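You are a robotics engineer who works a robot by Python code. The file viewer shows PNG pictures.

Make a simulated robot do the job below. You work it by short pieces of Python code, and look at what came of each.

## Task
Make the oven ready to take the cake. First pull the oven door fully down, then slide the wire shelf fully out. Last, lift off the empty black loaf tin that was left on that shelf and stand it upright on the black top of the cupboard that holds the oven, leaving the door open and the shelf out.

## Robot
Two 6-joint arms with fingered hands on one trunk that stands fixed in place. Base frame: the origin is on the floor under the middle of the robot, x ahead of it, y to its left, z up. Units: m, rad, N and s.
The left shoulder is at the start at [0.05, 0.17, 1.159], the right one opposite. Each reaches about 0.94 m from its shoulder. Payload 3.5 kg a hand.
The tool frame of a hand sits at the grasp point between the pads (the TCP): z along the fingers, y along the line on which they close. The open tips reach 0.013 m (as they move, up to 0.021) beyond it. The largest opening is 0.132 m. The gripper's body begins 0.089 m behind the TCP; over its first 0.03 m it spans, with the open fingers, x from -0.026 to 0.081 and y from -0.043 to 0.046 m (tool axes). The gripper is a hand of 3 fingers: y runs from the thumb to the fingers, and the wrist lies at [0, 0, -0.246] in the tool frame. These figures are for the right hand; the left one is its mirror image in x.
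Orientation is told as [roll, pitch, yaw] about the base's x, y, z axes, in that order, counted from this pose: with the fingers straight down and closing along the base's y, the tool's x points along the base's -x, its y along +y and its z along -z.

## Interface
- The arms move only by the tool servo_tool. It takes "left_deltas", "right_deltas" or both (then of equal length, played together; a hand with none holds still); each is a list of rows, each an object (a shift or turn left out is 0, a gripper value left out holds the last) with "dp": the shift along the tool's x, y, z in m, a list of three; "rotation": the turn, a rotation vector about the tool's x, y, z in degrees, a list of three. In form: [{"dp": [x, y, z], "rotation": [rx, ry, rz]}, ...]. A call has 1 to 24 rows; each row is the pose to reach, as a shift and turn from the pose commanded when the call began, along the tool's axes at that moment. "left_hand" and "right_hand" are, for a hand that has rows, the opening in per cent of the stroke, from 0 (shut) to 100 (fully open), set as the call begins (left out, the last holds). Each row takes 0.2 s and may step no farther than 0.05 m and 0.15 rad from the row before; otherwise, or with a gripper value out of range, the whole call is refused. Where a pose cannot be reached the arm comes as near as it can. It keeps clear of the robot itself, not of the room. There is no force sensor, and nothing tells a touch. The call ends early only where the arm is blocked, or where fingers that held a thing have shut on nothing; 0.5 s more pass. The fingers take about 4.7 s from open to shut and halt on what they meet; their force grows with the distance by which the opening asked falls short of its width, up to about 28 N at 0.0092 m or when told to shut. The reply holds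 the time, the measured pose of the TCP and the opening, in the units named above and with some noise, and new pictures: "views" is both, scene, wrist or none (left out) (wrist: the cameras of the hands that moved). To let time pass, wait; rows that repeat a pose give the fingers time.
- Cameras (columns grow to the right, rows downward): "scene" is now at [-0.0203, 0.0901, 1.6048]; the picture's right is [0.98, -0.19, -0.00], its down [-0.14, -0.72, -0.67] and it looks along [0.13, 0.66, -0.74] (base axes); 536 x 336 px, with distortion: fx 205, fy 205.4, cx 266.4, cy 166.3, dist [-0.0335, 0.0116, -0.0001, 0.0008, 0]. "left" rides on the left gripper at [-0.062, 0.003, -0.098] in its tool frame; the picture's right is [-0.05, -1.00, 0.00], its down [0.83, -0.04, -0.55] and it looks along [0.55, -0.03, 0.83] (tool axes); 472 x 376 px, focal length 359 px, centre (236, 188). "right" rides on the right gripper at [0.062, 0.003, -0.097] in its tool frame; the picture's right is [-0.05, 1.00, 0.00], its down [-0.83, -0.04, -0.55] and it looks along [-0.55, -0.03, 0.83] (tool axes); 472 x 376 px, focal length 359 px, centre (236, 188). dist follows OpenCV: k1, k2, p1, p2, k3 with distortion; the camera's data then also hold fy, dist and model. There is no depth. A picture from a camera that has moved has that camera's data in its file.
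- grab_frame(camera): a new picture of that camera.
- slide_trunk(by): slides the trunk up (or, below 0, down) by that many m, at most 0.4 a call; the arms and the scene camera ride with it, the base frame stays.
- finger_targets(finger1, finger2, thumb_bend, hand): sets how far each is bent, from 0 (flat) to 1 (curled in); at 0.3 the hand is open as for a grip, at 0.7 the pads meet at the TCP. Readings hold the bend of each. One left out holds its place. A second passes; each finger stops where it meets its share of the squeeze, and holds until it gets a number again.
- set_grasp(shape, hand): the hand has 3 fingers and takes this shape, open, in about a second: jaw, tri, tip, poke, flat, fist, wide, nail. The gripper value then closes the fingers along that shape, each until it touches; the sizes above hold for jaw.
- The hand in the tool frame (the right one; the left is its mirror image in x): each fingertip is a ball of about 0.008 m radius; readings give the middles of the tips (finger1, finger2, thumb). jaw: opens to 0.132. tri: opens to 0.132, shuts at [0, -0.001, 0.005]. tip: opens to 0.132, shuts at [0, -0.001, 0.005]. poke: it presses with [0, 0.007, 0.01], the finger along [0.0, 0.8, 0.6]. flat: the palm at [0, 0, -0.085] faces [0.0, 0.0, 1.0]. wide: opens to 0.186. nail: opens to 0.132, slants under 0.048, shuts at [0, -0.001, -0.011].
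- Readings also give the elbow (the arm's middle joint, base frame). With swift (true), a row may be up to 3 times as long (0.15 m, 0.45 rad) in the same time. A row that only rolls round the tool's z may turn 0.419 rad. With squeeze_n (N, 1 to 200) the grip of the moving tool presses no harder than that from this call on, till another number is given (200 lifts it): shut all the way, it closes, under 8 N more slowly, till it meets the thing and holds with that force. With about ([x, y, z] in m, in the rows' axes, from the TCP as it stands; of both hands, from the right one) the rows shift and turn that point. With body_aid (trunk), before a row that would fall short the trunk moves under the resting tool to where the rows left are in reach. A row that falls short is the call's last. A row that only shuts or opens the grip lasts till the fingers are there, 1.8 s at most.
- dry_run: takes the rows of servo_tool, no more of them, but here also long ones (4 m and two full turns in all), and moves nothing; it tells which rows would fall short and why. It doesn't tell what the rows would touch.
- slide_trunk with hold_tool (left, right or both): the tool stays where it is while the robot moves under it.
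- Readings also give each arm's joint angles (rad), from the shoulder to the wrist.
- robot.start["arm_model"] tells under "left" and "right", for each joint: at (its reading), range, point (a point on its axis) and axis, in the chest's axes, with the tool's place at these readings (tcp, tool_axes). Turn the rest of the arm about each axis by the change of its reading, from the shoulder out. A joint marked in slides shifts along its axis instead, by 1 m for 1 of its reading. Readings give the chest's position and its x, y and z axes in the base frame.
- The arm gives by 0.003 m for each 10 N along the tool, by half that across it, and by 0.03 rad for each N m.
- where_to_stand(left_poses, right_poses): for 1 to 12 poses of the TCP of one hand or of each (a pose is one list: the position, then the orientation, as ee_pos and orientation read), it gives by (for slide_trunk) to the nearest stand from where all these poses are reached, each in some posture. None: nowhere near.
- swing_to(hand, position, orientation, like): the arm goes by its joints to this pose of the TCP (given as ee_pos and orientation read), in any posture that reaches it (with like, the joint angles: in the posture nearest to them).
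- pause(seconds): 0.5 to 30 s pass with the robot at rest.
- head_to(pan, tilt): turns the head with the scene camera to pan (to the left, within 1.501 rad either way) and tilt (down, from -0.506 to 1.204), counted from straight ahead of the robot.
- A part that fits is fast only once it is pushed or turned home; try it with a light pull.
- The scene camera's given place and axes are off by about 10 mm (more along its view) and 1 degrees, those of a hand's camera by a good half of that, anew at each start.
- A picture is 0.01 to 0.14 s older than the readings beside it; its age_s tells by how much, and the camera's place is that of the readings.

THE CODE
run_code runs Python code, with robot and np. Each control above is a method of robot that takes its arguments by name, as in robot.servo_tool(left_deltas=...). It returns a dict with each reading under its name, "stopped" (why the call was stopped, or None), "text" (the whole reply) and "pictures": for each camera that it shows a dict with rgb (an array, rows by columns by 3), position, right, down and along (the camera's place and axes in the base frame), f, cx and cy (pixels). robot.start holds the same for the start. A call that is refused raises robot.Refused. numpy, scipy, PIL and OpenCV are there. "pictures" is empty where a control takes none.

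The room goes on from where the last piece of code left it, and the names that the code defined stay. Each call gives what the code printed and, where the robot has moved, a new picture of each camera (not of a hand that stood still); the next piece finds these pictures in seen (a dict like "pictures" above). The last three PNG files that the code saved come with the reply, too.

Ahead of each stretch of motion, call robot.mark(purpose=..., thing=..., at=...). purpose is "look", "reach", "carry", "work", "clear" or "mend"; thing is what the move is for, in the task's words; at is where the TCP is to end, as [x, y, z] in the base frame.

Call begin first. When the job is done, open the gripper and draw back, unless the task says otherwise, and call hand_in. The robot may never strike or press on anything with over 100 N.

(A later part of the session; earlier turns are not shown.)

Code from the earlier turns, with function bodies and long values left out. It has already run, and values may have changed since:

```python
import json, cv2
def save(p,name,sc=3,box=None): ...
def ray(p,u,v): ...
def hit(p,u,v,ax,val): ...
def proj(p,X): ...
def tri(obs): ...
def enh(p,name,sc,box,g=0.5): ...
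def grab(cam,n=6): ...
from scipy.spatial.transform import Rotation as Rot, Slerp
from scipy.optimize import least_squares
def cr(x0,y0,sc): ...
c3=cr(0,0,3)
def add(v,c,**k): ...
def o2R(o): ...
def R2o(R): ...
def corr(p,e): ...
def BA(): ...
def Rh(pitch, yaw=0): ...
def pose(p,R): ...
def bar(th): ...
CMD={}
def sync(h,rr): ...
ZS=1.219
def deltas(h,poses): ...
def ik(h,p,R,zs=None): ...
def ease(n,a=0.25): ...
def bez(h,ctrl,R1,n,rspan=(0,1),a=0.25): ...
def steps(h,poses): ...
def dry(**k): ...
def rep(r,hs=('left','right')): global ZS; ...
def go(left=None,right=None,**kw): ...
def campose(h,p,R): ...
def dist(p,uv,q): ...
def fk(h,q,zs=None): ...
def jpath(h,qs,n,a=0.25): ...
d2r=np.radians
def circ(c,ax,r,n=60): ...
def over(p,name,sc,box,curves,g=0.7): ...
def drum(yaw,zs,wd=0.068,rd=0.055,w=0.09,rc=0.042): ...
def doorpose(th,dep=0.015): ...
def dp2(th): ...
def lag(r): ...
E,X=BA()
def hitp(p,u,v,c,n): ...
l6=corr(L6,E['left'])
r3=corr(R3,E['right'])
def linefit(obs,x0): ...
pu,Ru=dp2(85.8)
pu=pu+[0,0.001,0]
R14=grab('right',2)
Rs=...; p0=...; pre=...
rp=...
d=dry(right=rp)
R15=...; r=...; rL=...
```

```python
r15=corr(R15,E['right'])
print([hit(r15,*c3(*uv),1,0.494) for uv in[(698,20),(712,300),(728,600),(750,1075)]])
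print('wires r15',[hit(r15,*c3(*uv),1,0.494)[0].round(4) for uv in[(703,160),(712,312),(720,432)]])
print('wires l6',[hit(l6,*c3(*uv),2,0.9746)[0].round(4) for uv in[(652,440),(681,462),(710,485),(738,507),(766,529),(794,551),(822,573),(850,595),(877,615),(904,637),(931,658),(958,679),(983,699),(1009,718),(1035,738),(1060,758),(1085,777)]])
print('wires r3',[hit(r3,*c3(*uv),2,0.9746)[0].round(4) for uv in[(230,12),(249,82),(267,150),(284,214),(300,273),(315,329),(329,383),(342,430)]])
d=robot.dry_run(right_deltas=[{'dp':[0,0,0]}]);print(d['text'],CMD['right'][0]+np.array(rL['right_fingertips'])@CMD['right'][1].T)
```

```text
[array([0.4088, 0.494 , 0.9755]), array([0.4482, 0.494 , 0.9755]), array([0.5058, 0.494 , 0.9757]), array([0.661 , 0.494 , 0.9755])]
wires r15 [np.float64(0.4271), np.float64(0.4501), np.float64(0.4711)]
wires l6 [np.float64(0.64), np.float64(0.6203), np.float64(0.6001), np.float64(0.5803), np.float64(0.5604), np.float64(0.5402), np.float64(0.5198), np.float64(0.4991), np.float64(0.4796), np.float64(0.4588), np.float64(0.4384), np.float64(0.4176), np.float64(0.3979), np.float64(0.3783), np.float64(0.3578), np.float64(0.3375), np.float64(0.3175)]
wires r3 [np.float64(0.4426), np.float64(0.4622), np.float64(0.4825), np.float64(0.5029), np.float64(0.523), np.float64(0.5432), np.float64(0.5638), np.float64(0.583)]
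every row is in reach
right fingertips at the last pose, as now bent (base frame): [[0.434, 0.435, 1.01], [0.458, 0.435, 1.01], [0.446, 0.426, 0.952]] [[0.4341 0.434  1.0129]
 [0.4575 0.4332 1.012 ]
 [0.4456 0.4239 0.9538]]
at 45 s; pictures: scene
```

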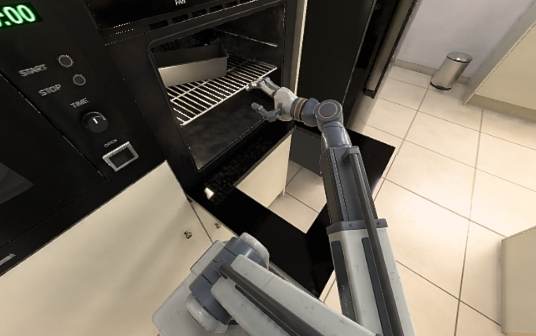

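```python
sync('right',rL)
pg=np.array([0.443,0.503,0.976])
robot.mark(purpose="reach",thing="wire shelf",at=[float(x) for x in pg])
r=go(right=bez('right',[pg],Rs,5),right_hand=22)
r=go(right=[CMD['right']],right_hand=0); rM=r
S16=grab('scene');R16=grab('right')
enh(S16,'a.png',8,(150,30,350,150),0.6);enh(R16,'b.png',2,None,0.8)
```

```text
t 46.3 stopped None chest [0.0, 0.0001, 0.8517]
right [0.4427, 0.5025, 0.9754] [81.8  0.1 -0.2] err mm [-0.3 -0.5 -0.6] deg [-0.24  0.06 -0.23] open 0.0293 [0.61, 0.62, 0.61] [[0.0127, 0.0216, 0.0047], [-0.0122, 0.0217, 0.0048], [-0.0004, -0.0241, 0.004]] [-0.831, 1.838, 0.0, 0.183, 1.11, -0.836, -1.059]
["right joints allow a turn about the tool's z of: [4.014, -1.92]"]
t 48.0 stopped None chest [0.0, 0.0003, 0.8517]
right [0.4439, 0.5052, 0.9776] [82.  -0.1 -0.2] err mm [0.9 2.2 1.6] deg [ 0.05 -0.06 -0.23] open 0.0044 [0.69, 0.68, 0.71] [[0.0116, 0.0117, 0.0048], [-0.0125, 0.0109, 0.0051], [0.0005, -0.006, 0.0033]] [-0.831, 1.838, 0.0, 0.183, 1.112, -0.834, -1.061]
["right joints allow a turn about the tool's z of: [4.014, -1.92]"]
at 48 s; pictures: scene, right, a.png, b.png
```

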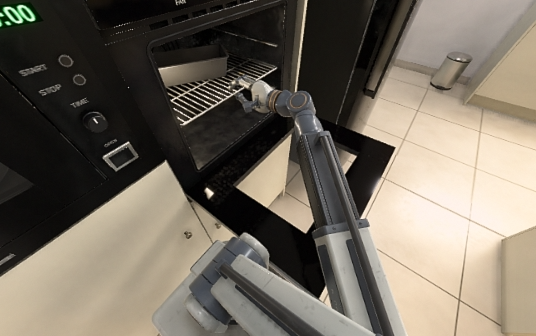

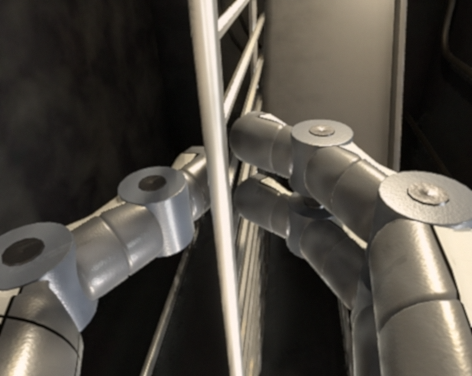

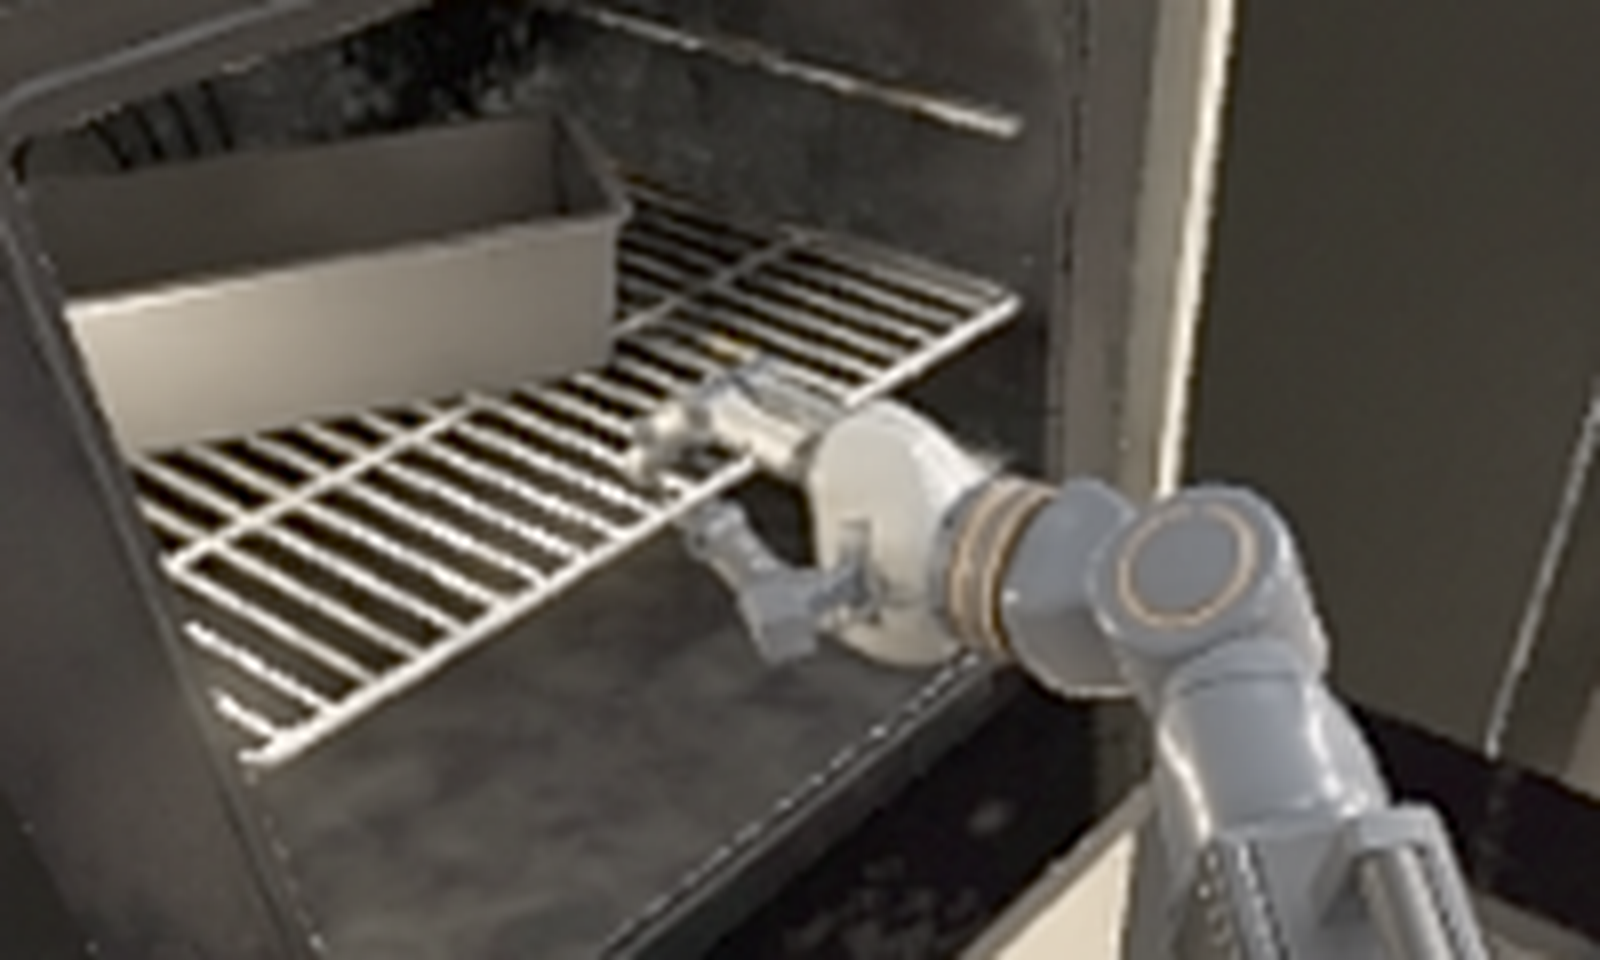

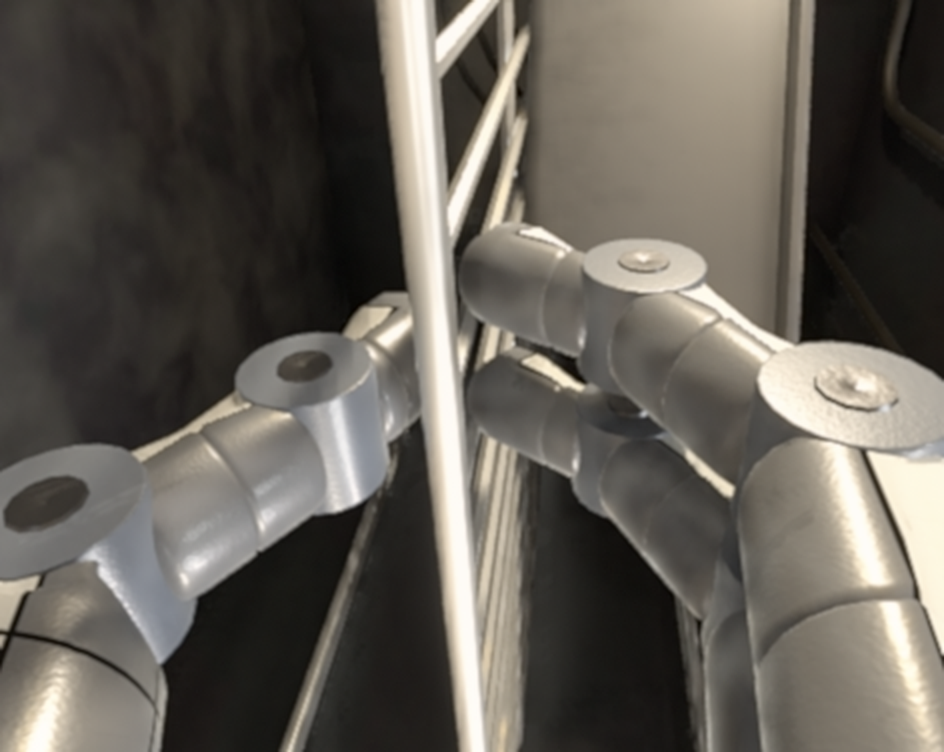

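```python
robot.mark(purpose="work",thing="wire shelf",at=[0.443,0.22,0.977])
r=go(right=bez('right',[[0.443,0.503-0.19,0.977]],Rs,11,a=0.3)); rN=r
S17=grab('scene');R17=grab('right')
enh(S17,'a.png',7,(140,10,360,190),0.6);enh(R17,'b.png',2,None,0.8)
```

```text
t 50.7 stopped None chest [0.0001, 0.0003, 0.8516]
right [0.4441, 0.3147, 0.9765] [81.9 -0.1 -0.2] err mm [ 1.1  1.7 -0.5] deg [-0.07 -0.06 -0.23] open 0.0044 [0.69, 0.69, 0.71] [[0.0116, 0.0117, 0.0048], [-0.0125, 0.0109, 0.0051], [-0.0005, -0.0066, 0.0026]] [-0.55, 1.906, 0.0, 0.066, 1.225, -1.108, -1.114]
["right joints allow a turn about the tool's z of: [4.014, -1.745]"]
at 51 s; pictures: scene, right, a.png, b.png
```

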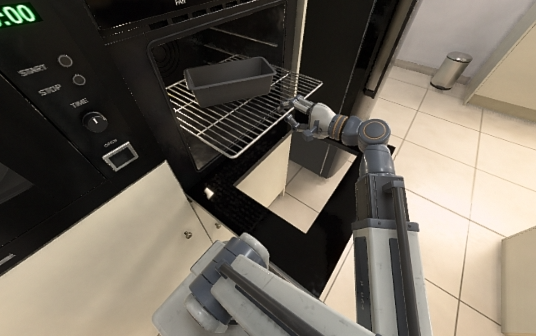

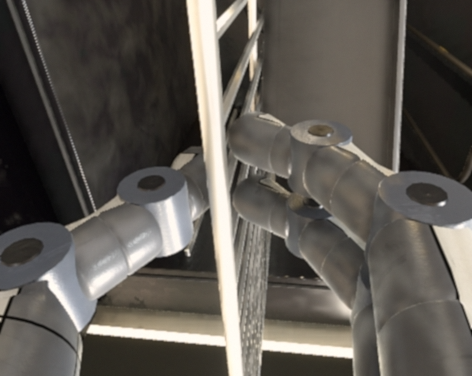

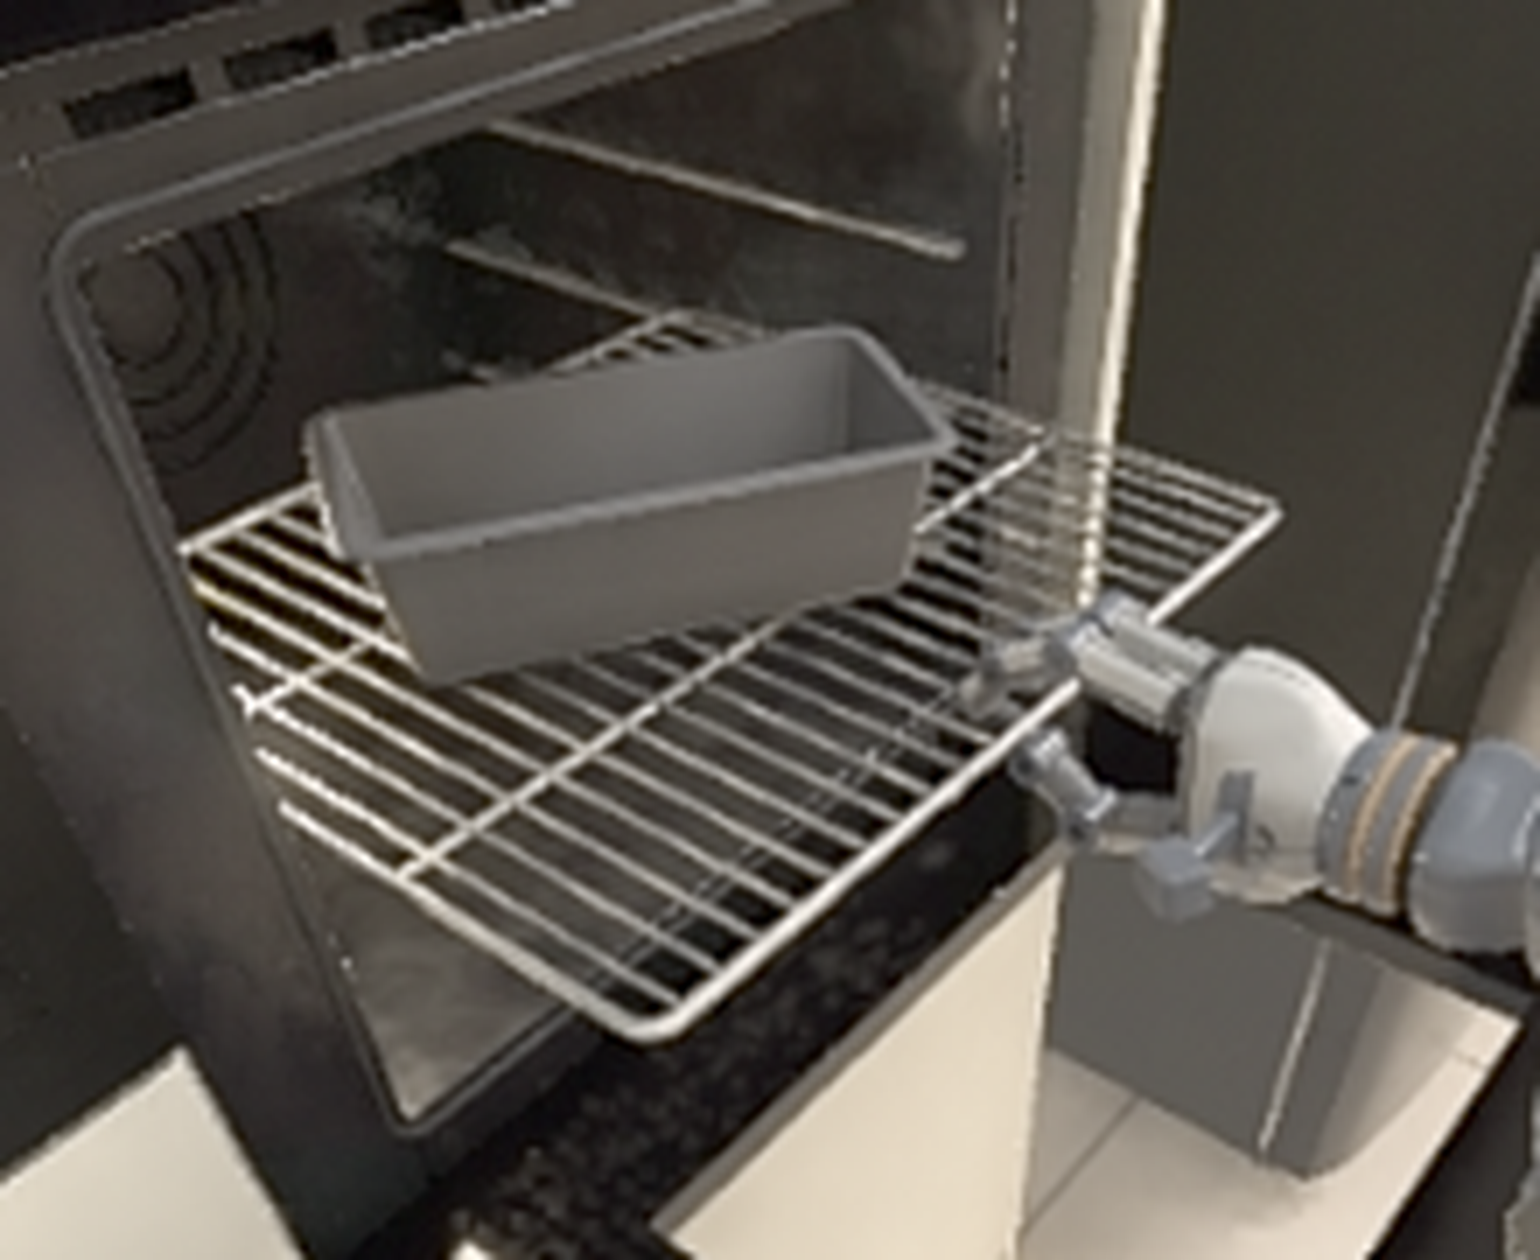

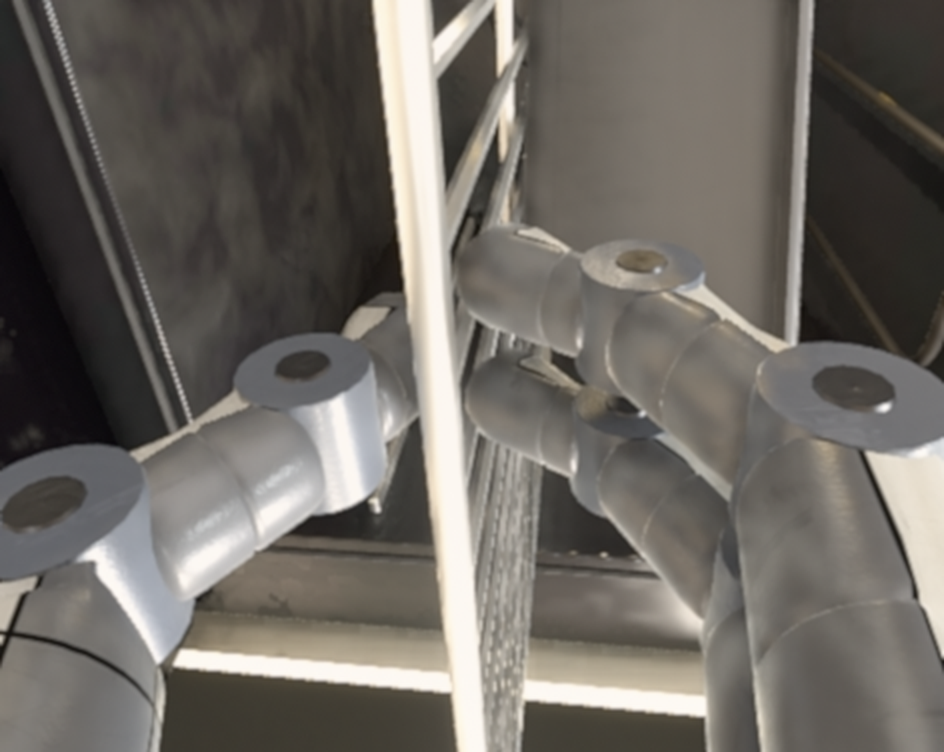

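```python
s17=corr(S17,E['scene']);c17=cr(140,10,7)
print([hit(s17,*c17(*uv),2,0.975) for uv in[(645,1040),(1281,510),(680,317),(190,545)]])
def rodcorner(p,ypred):
    # brightest line position of the front rod along y
    q=corr(p,E['scene']); g=np.asarray(p['rgb'],np.float32).mean(2); ys=np.arange(ypred-0.02,ypred+0.04,0.0005); sc=[]
    for y in ys:
        uv=proj(q,np.stack([np.linspace(0.24,0.36,40),np.full(40,y),np.full(40,0.975)],1)).astype(np.float32)
        sc.append(cv2.remap(g,uv[:,0][None],uv[:,1][None],cv2.INTER_LINEAR).mean())
    return ys[int(np.argmax(sc))]
y0=rodcorner(S17,0.304); off=CMD['right'][0][1]-y0; print(y0,off)
for k in range(5):
    p=CMD['right'][0]
    r=go(right=[(p-[0,0.009,0],Rs),(p-[0,0.018,0],Rs)],views='scene')
    yr=rodcorner(r['pictures']['scene'],CMD['right'][0][1]-off); lagy=yr+off-CMD['right'][0][1]; print('rod',yr,'lag',lagy)
    if r['stopped'] or lagy>0.004: break
rO=r
S18=grab('scene');R18=grab('right')
enh(S18,'a.png',7,(140,10,360,190),0.6);enh(R18,'b.png',2,None,0.8)
```

```text
[array([0.2228, 0.3031, 0.975 ]), array([0.6626, 0.3021, 0.975 ]), array([0.6547, 0.6917, 0.975 ]), array([0.321 , 0.6966, 0.975 ])]
0.301 0.01200000000000001
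t 51.5 stopped None chest [0.0001, 0.0002, 0.8517]
right [0.4433, 0.2955, 0.9772] [82.  -0.1 -0.2] err mm [0.3 0.5 0.2] deg [ 0.05 -0.06 -0.23] open 0.0044 [0.69, 0.69, 0.71] [[0.0119, 0.011, 0.0038], [-0.0125, 0.0109, 0.0051], [-0.0005, -0.0066, 0.0026]] [-0.515, 1.911, 0.0, 0.058, 1.241, -1.141, -1.121]
["right joints allow a turn about the tool's z of: [4.014, -1.745]"]
rod 0.2825 lag -0.0005000000000000004
t 52.2 stopped None chest [0.0005, 0.0007, 0.8517]
right [0.4432, 0.2832, 0.9779] [82.  -0.1 -0.2] err mm [0.2 6.2 0.9] deg [ 0.05 -0.06 -0.23] open 0.0042 [0.69, 0.69, 0.71] [[0.0118, 0.0112, 0.005], [-0.0125, 0.0109, 0.0051], [-0.0005, -0.0066, 0.0026]] [-0.487, 1.916, 0.0, 0.052, 1.251, -1.168, -1.124]
["right joints allow a turn about the tool's z of: [4.014, -1.745]"]
rod 0.27049999999999996 lag 0.005500000000000005
at 52 s; pictures: scene, right, a.png, b.png
```

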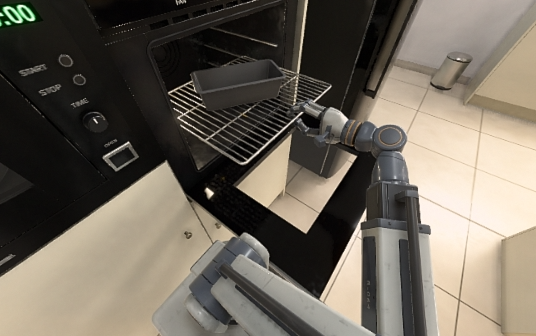

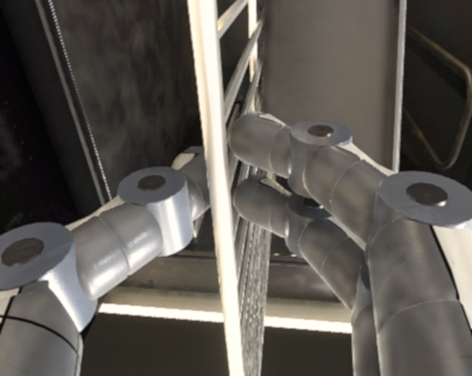

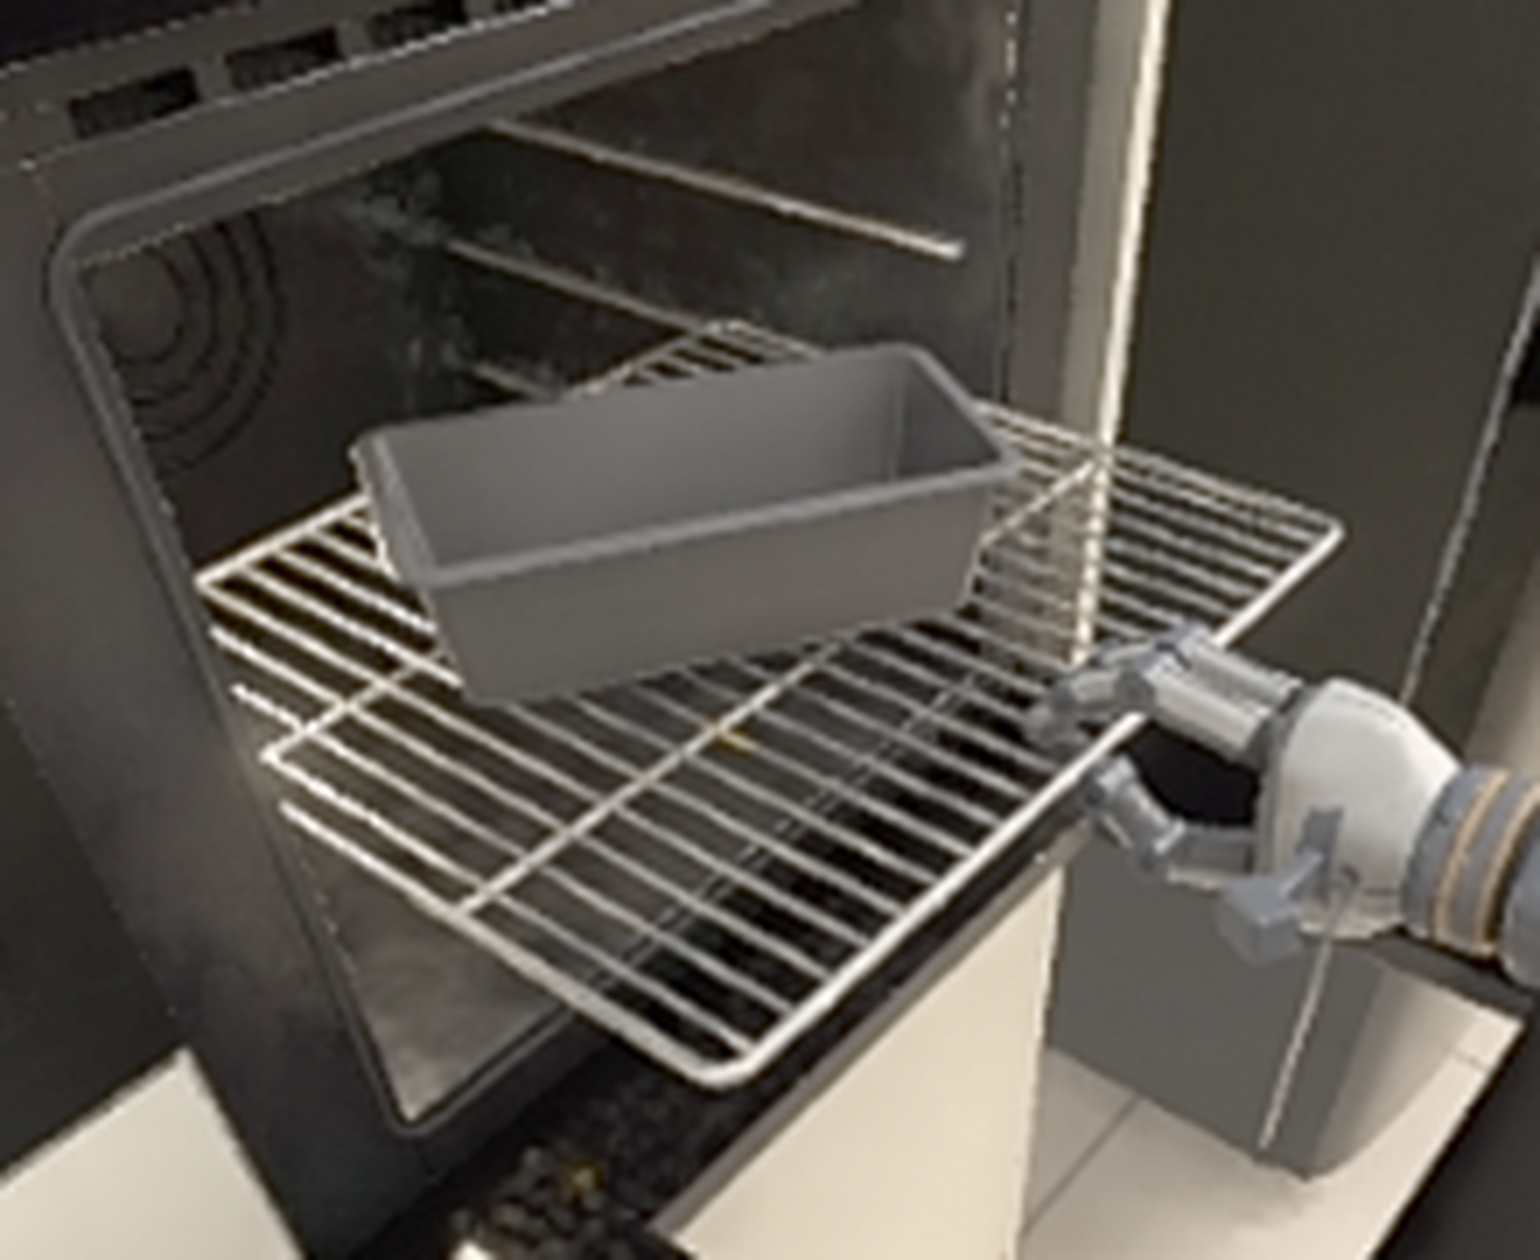

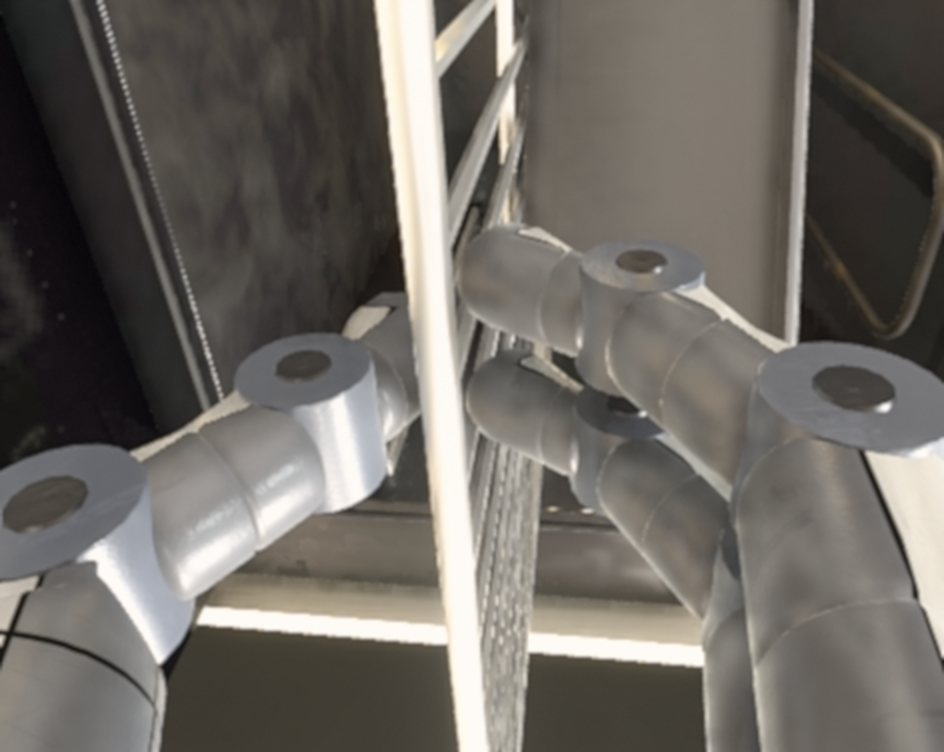

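```python
p=CMD['right'][0]
r=go(right=[(p-[0,0.004,0],Rs)],views='scene'); rP=r
print('rod',rodcorner(r['pictures']['scene'],0.27))
S18=grab('scene',10); s18=corr(S18,E['scene']); R18=grab('right'); r18=corr(R18,E['right'])
enh(S18,'a.png',14,(183,48,295,120),0.6)
print([hit(s18,*c17(*uv),2,1.047) for uv in[(355,440),(415,595),(1022,462),(912,340)]],[hit(s18,*c17(*uv),2,0.978) for uv in[(475,708),(968,605)]])
```

```text
t 52.9 stopped None chest [0.0005, 0.001, 0.8517]
right [0.442, 0.2824, 0.9761] [81.9  0.1 -0.2] err mm [-1.   9.4 -0.9] deg [-0.07  0.06 -0.23] open 0.0038 [0.68, 0.68, 0.71] [[0.0118, 0.0112, 0.005], [-0.0125, 0.0109, 0.0051], [-0.0005, -0.0066, 0.0026]] [-0.485, 1.918, 0.0, 0.051, 1.251, -1.171, -1.124]
["right joints allow a turn about the tool's z of: [4.014, -1.745]"]
rod 0.2705
[array([0.3489, 0.5787, 1.047 ]), array([0.2853, 0.4652, 1.047 ]), array([0.4985, 0.35  , 1.047 ]), array([0.5652, 0.4553, 1.047 ])] [array([0.3106, 0.4841, 0.978 ]), array([0.4949, 0.3704, 0.978 ])]
at 53 s; pictures: scene, a.png
```

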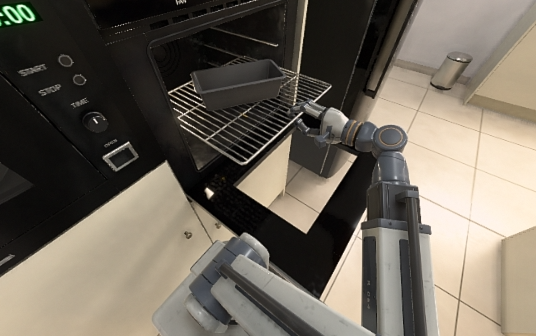

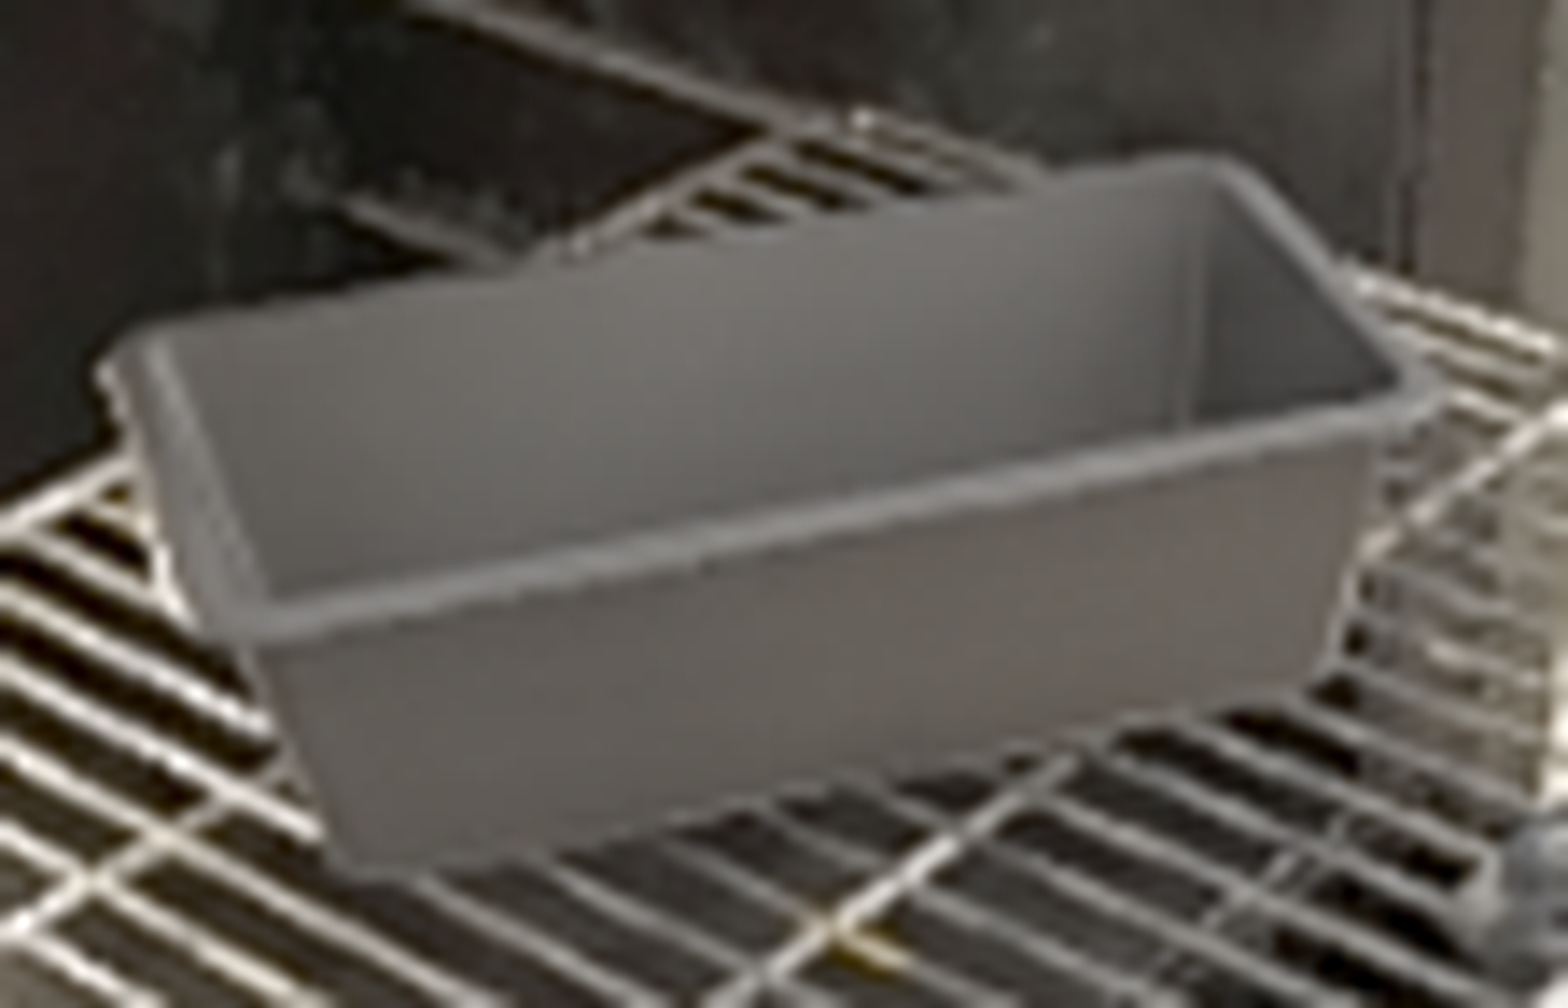

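```python
c18=cr(183,48,14); ZSH=0.978
def tinedge(q,name,dy):
    cx,cy,yaw,Lo,Wo,Hh,Lb,Wb,t,rt=q
    a=np.array([np.cos(yaw),np.sin(yaw),0]); b=np.array([-a[1],a[0],0]); c=np.array([cx,cy+dy,ZSH]); Z=np.array([0,0,1.])
    side,kind=name.split('_')
    hl,hw,z={'o':(Lo/2,Wo/2,Hh),'i':(Lo/2-t,Wo/2-t,Hh),'u':(Lo/2,Wo/2,Hh-rt),'b':(Lb/2,Wb/2,0.001)}[kind]
    return {'near':(c-hw*b+z*Z,a),'far':(c+hw*b+z*Z,a),'R':(c+hl*a+z*Z,b),'L':(c-hl*a+z*Z,b)}[side]
TO=[]
def ta(p,c,dy,**k):
    for n,l in k.items():
        for uv in l: TO.append((ray(p,*c(*uv)),n,dy))
ta(s18,c18,0,far_o=[(300,303),(700,240),(1100,167)],R_o=[(1270,195),(1400,325)],R_i=[(1250,215),(1370,345)],near_i=[(400,575),(900,470),(1300,395)],near_o=[(400,610),(900,503),(1300,422)],L_i=[(180,370),(265,570)],L_u=[(110,400),(185,600)],near_b=[(450,868),(900,775),(1250,703)])
ta(r15,c3,0.22,near_o=[(1096,20),(1085,340)],near_u=[(1077,20),(1068,340)])
ta(l6,c3,0.22,near_b=[(785,712),(865,885)],R_b=[(660,692),(755,685)],R_i=[(640,756),(735,753)],near_i=[(755,770),(835,915)])
def f(q):
    out=[]
    for (o,d),n,dy in TO:
        P,a=tinedge(q,n,dy); m=np.cross(d,a); out.append((P-o)@m/np.linalg.norm(m))
    return out
so=least_squares(f,[0.425,0.462,-0.55,0.245,0.125,0.07,0.22,0.1,0.006,0.004]);TQ=so.x;print(TQ,np.degrees(TQ[2]),(so.fun*1000).round(1))
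def tincorners(c,yaw,L,W,z):
    a=np.array([np.cos(yaw),np.sin(yaw),0]); b=np.array([-a[1],a[0],0])
    return np.array([np.r_[c[:2],z]+i*L/2*a+j*W/2*b for i,j in[(1,1),(1,-1),(-1,-1),(-1,1),(1,1)]])
print(tincorners(TQ,TQ[2],TQ[3],TQ[4],ZSH+TQ[5]))
print('cavity',[hit(s18,*c17(*uv),1,0.472) for uv in[(72,285),(300,165),(700,35),(412,1120),(1003,250)]])
def Rtin(pitch_up,yaw=0,flip=False):
    z=Rot.from_euler('xz',[pitch_up,yaw],degrees=True).apply([0,1,0]); x=Rot.from_euler('xz',[pitch_up,yaw],degrees=True).apply([0,0,1])
    if flip: x=-x
    return np.stack([x,np.cross(z,x),z],1)
def wristpose(psi,el,L,R,zs=None):
    W=np.array([0.05,-0.17,zs or ZS])+L*np.array([np.cos(d2r(el))*np.cos(d2r(psi)),np.cos(d2r(el))*np.sin(d2r(psi)),np.sin(d2r(el))]); return W+0.246*R[:,2],R
for lel,lyaw in[(35,-90),(47,-90),(47,-96)]:
  for psi in(45,50,55,60,65):
    pr=wristpose(psi,47,0.69,Rtin(12)); pl=fk('left',[d2r(lyaw),d2r(90+lel),0,0.19,0,-1.96,1.571])
    d=robot.dry_run(right_deltas=deltas('right',[wristpose(20,40,0.6,Rtin(12)),pr]),left_deltas=deltas('left',[pl,pl])); print(lel,lyaw,psi,pr[0],[l for l in d['text'].split('\n') if 'fingertips' not in l])
```

```text
[ 0.4244  0.4599 -0.549   0.2504  0.1293  0.0704  0.2114  0.0866  0.0108
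  0.0032] -31.45532768767536 [-0.  -0.7  0.8  2.4  1.4  0.2  0.3  0.2  2.1  2.4 -0.4  1.5  2.6 -0.4
 -3.8  3.7  0.6  0.6  0.  -0.3  0.6  0.6 -0.2  0.2 -2.8  2.6 -0.7  0.7
 -3.1 -1.3 -2.3 -2.3]
[[0.5649 0.4497 1.0484]
 [0.4974 0.3394 1.0484]
 [0.2839 0.47   1.0484]
 [0.3513 0.5804 1.0484]
 [0.5649 0.4497 1.0484]]
cavity [array([0.2119, 0.472 , 1.1705]), array([0.2897, 0.472 , 1.1799]), array([0.4605, 0.472 , 1.1796]), array([0.2154, 0.472 , 0.8161]), array([0.661 , 0.472 , 1.0551])]
35 -90 45 [0.3827 0.4034 1.4085] ['right hand would fall short: row 2 (row 2: the arm would meet the other arm; short by 0.148 m and 0.0 rad; the last pose is in reach with the trunk moved by 0.25 m; with body_aid the robot looks for a place from which the rows are in reach)']
35 -90 50 [0.3525 0.4311 1.4085] ['right hand would fall short: row 2 (row 2: the arm would meet the other arm; short by 0.183 m and 0.0 rad; the last pose is in reach with the trunk moved by 0.35 m; with body_aid the robot looks for a place from which the rows are in reach)']
35 -90 55 [0.3199 0.4561 1.4085] ['right hand would fall short: row 2 (row 2: the arm would meet the other arm; short by 0.22 m and 0.0 rad; no clear posture reaches the last pose from here; with body_aid the robot looks for a place from which the rows are in reach)']
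35 -90 60 [0.2853 0.4782 1.4085] ['right hand would fall short: row 2 (row 2: the arm would meet the other arm; short by 0.256 m and 0.0 rad; no clear posture reaches the last pose from here; with body_aid the robot looks for a place from which the rows are in reach)']
35 -90 65 [0.2489 0.4971 1.4085] ['right hand would fall short: row 2 (row 2: the arm would meet the other arm; short by 0.293 m and 0.0 rad; no clear posture reaches the last pose from here; with body_aid the robot looks for a place from which the rows are in reach)']
47 -90 45 [0.3827 0.4034 1.4085] ['every row is in reach']
47 -90 50 [0.3525 0.4311 1.4085] ['right hand would fall short: row 2 (row 2: the arm would meet the other arm; short by 0.033 m and 0.0 rad; the last pose is in reach with the trunk moved by 0.35 m; with body_aid the robot looks for a place from which the rows are in reach)']
47 -90 55 [0.3199 0.4561 1.4085] ['right hand would fall short: row 2 (row 2: the arm would meet the other arm; short by 0.075 m and 0.0 rad; no clear posture reaches the last pose from here; with body_aid the robot looks for a place from which the rows are in reach)']
47 -90 60 [0.2853 0.4782 1.4085] ['right hand would fall short: row 2 (row 2: the arm would meet the other arm; short by 0.115 m and 0.0 rad; no clear posture reaches the last pose from here; with body_aid the robot looks for a place from which the rows are in reach)']
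47 -90 65 [0.2489 0.4971 1.4085] ['right hand would fall short: row 2 (row 2: the arm would meet the other arm; short by 0.156 m and 0.0 rad; no clear posture reaches the last pose from here; with body_aid the robot looks for a place from which the rows are in reach)']
47 -96 45 [0.3827 0.4034 1.4085] ['every row is in reach']
47 -96 50 [0.3525 0.4311 1.4085] ['every row is in reach']
47 -96 55 [0.3199 0.4561 1.4085] ['every row is in reach']
47 -96 60 [0.2853 0.4782 1.4085] ['right hand would fall short: row 2 (row 2: the arm would meet the other arm; short by 0.03 m and 0.0 rad; no clear posture reaches the last pose from here; with body_aid the robot looks for a place from which the rows are in reach)']
47 -96 65 [0.2489 0.4971 1.4085] ['right hand would fall short: row 2 (row 2: the arm would meet the other arm; short by 0.074 m and 0.0 rad; no clear posture reaches the last pose from here; with body_aid the robot looks for a place from which the rows are in reach)']
at 53 s; pictures: scene
```

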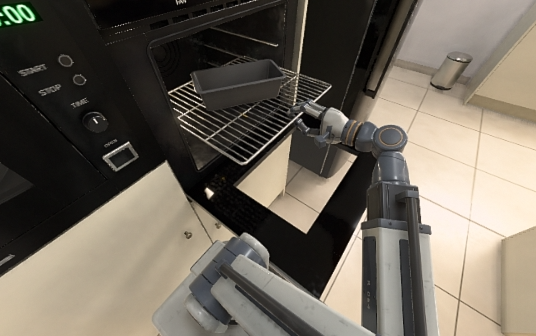

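```python
robot.mark(purpose="clear",thing="wire shelf",at=[0.443,0.28,0.977])
r=go(right=[(np.array([0.443,0.2805,0.977]),Rs)])
r=robot.set_grasp(shape='wide',hand='right'); rep(r,['right'])
robot.mark(purpose="look",thing="black top of the cupboard",at=[0.443,0.28,0.977])
r=robot.head_to(pan=0.8,tilt=0.3); rep(r); rQ=r
S19=grab('scene',10); s19=corr(S19,E['scene']); print(s19['position'],rodcorner(S19,0.27))
enh(S19,'a.png',3,None,0.6);enh(S19,'b.png',7,(160,20,380,170),0.6)
```

```text
t 53.5 stopped None chest [0.0016, -0.0004, 0.8522]
right [0.442, 0.2828, 0.9762] [82.  -0.1 -0.2] err mm [-1.   2.3 -0.8] deg [ 0.05 -0.06 -0.23] open 0.0036 [0.69, 0.68, 0.71] [[0.0118, 0.0112, 0.005], [-0.0125, 0.0109, 0.0051], [-0.0005, -0.0066, 0.0026]] [-0.489, 1.916, 0.0, 0.052, 1.25, -1.166, -1.122]
["right joints allow a turn about the tool's z of: [4.014, -1.745]"]
t 54.4 stopped None chest [0.0015, -0.0009, 0.8522]
right [0.4422, 0.2799, 0.9775] [81.9 -0.1 -0.2] err mm [-0.8 -0.6  0.5] deg [-0.07 -0.06 -0.23] open 0.1507 [0.09, 0.1, 0.32] [[0.012, 0.0959, -0.0072], [-0.012, 0.0957, -0.0064], [-0.0004, -0.0961, -0.0101]] [-0.483, 1.918, 0.0, 0.051, 1.25, -1.173, -1.122]
t 55.8 stopped None chest [0.0015, -0.0008, 0.8522]
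left [0.0508, -0.388, 0.9616] [  0.2 -12.5 -89.6] err mm [ 0.8 -4.3  0.7] deg [ 0.21 -0.09  0.42] open 0.1322 [0.3, 0.3, 0.3] [[-0.0116, 0.0734, 0.006], [0.0117, 0.0735, 0.0056], [-0.0002, -0.0752, 0.004]] [-1.571, 2.18, 0.0, 0.192, -0.005, -1.96, 1.576]
right [0.4422, 0.2802, 0.9775] [81.9 -0.1 -0.2] err mm [-0.8 -0.3  0.5] deg [-0.07 -0.06 -0.23] open 0.1855 [0.02, 0.03, 0.0] [[0.012, 0.1024, -0.0121], [-0.0122, 0.1019, -0.0128], [0.0001, -0.1025, -0.0165]] [-0.485, 1.918, 0.0, 0.051, 1.25, -1.171, -1.122]
[0.0206 0.0632 1.3654] 0.27
at 56 s; pictures: scene, right, a.png, b.png
```

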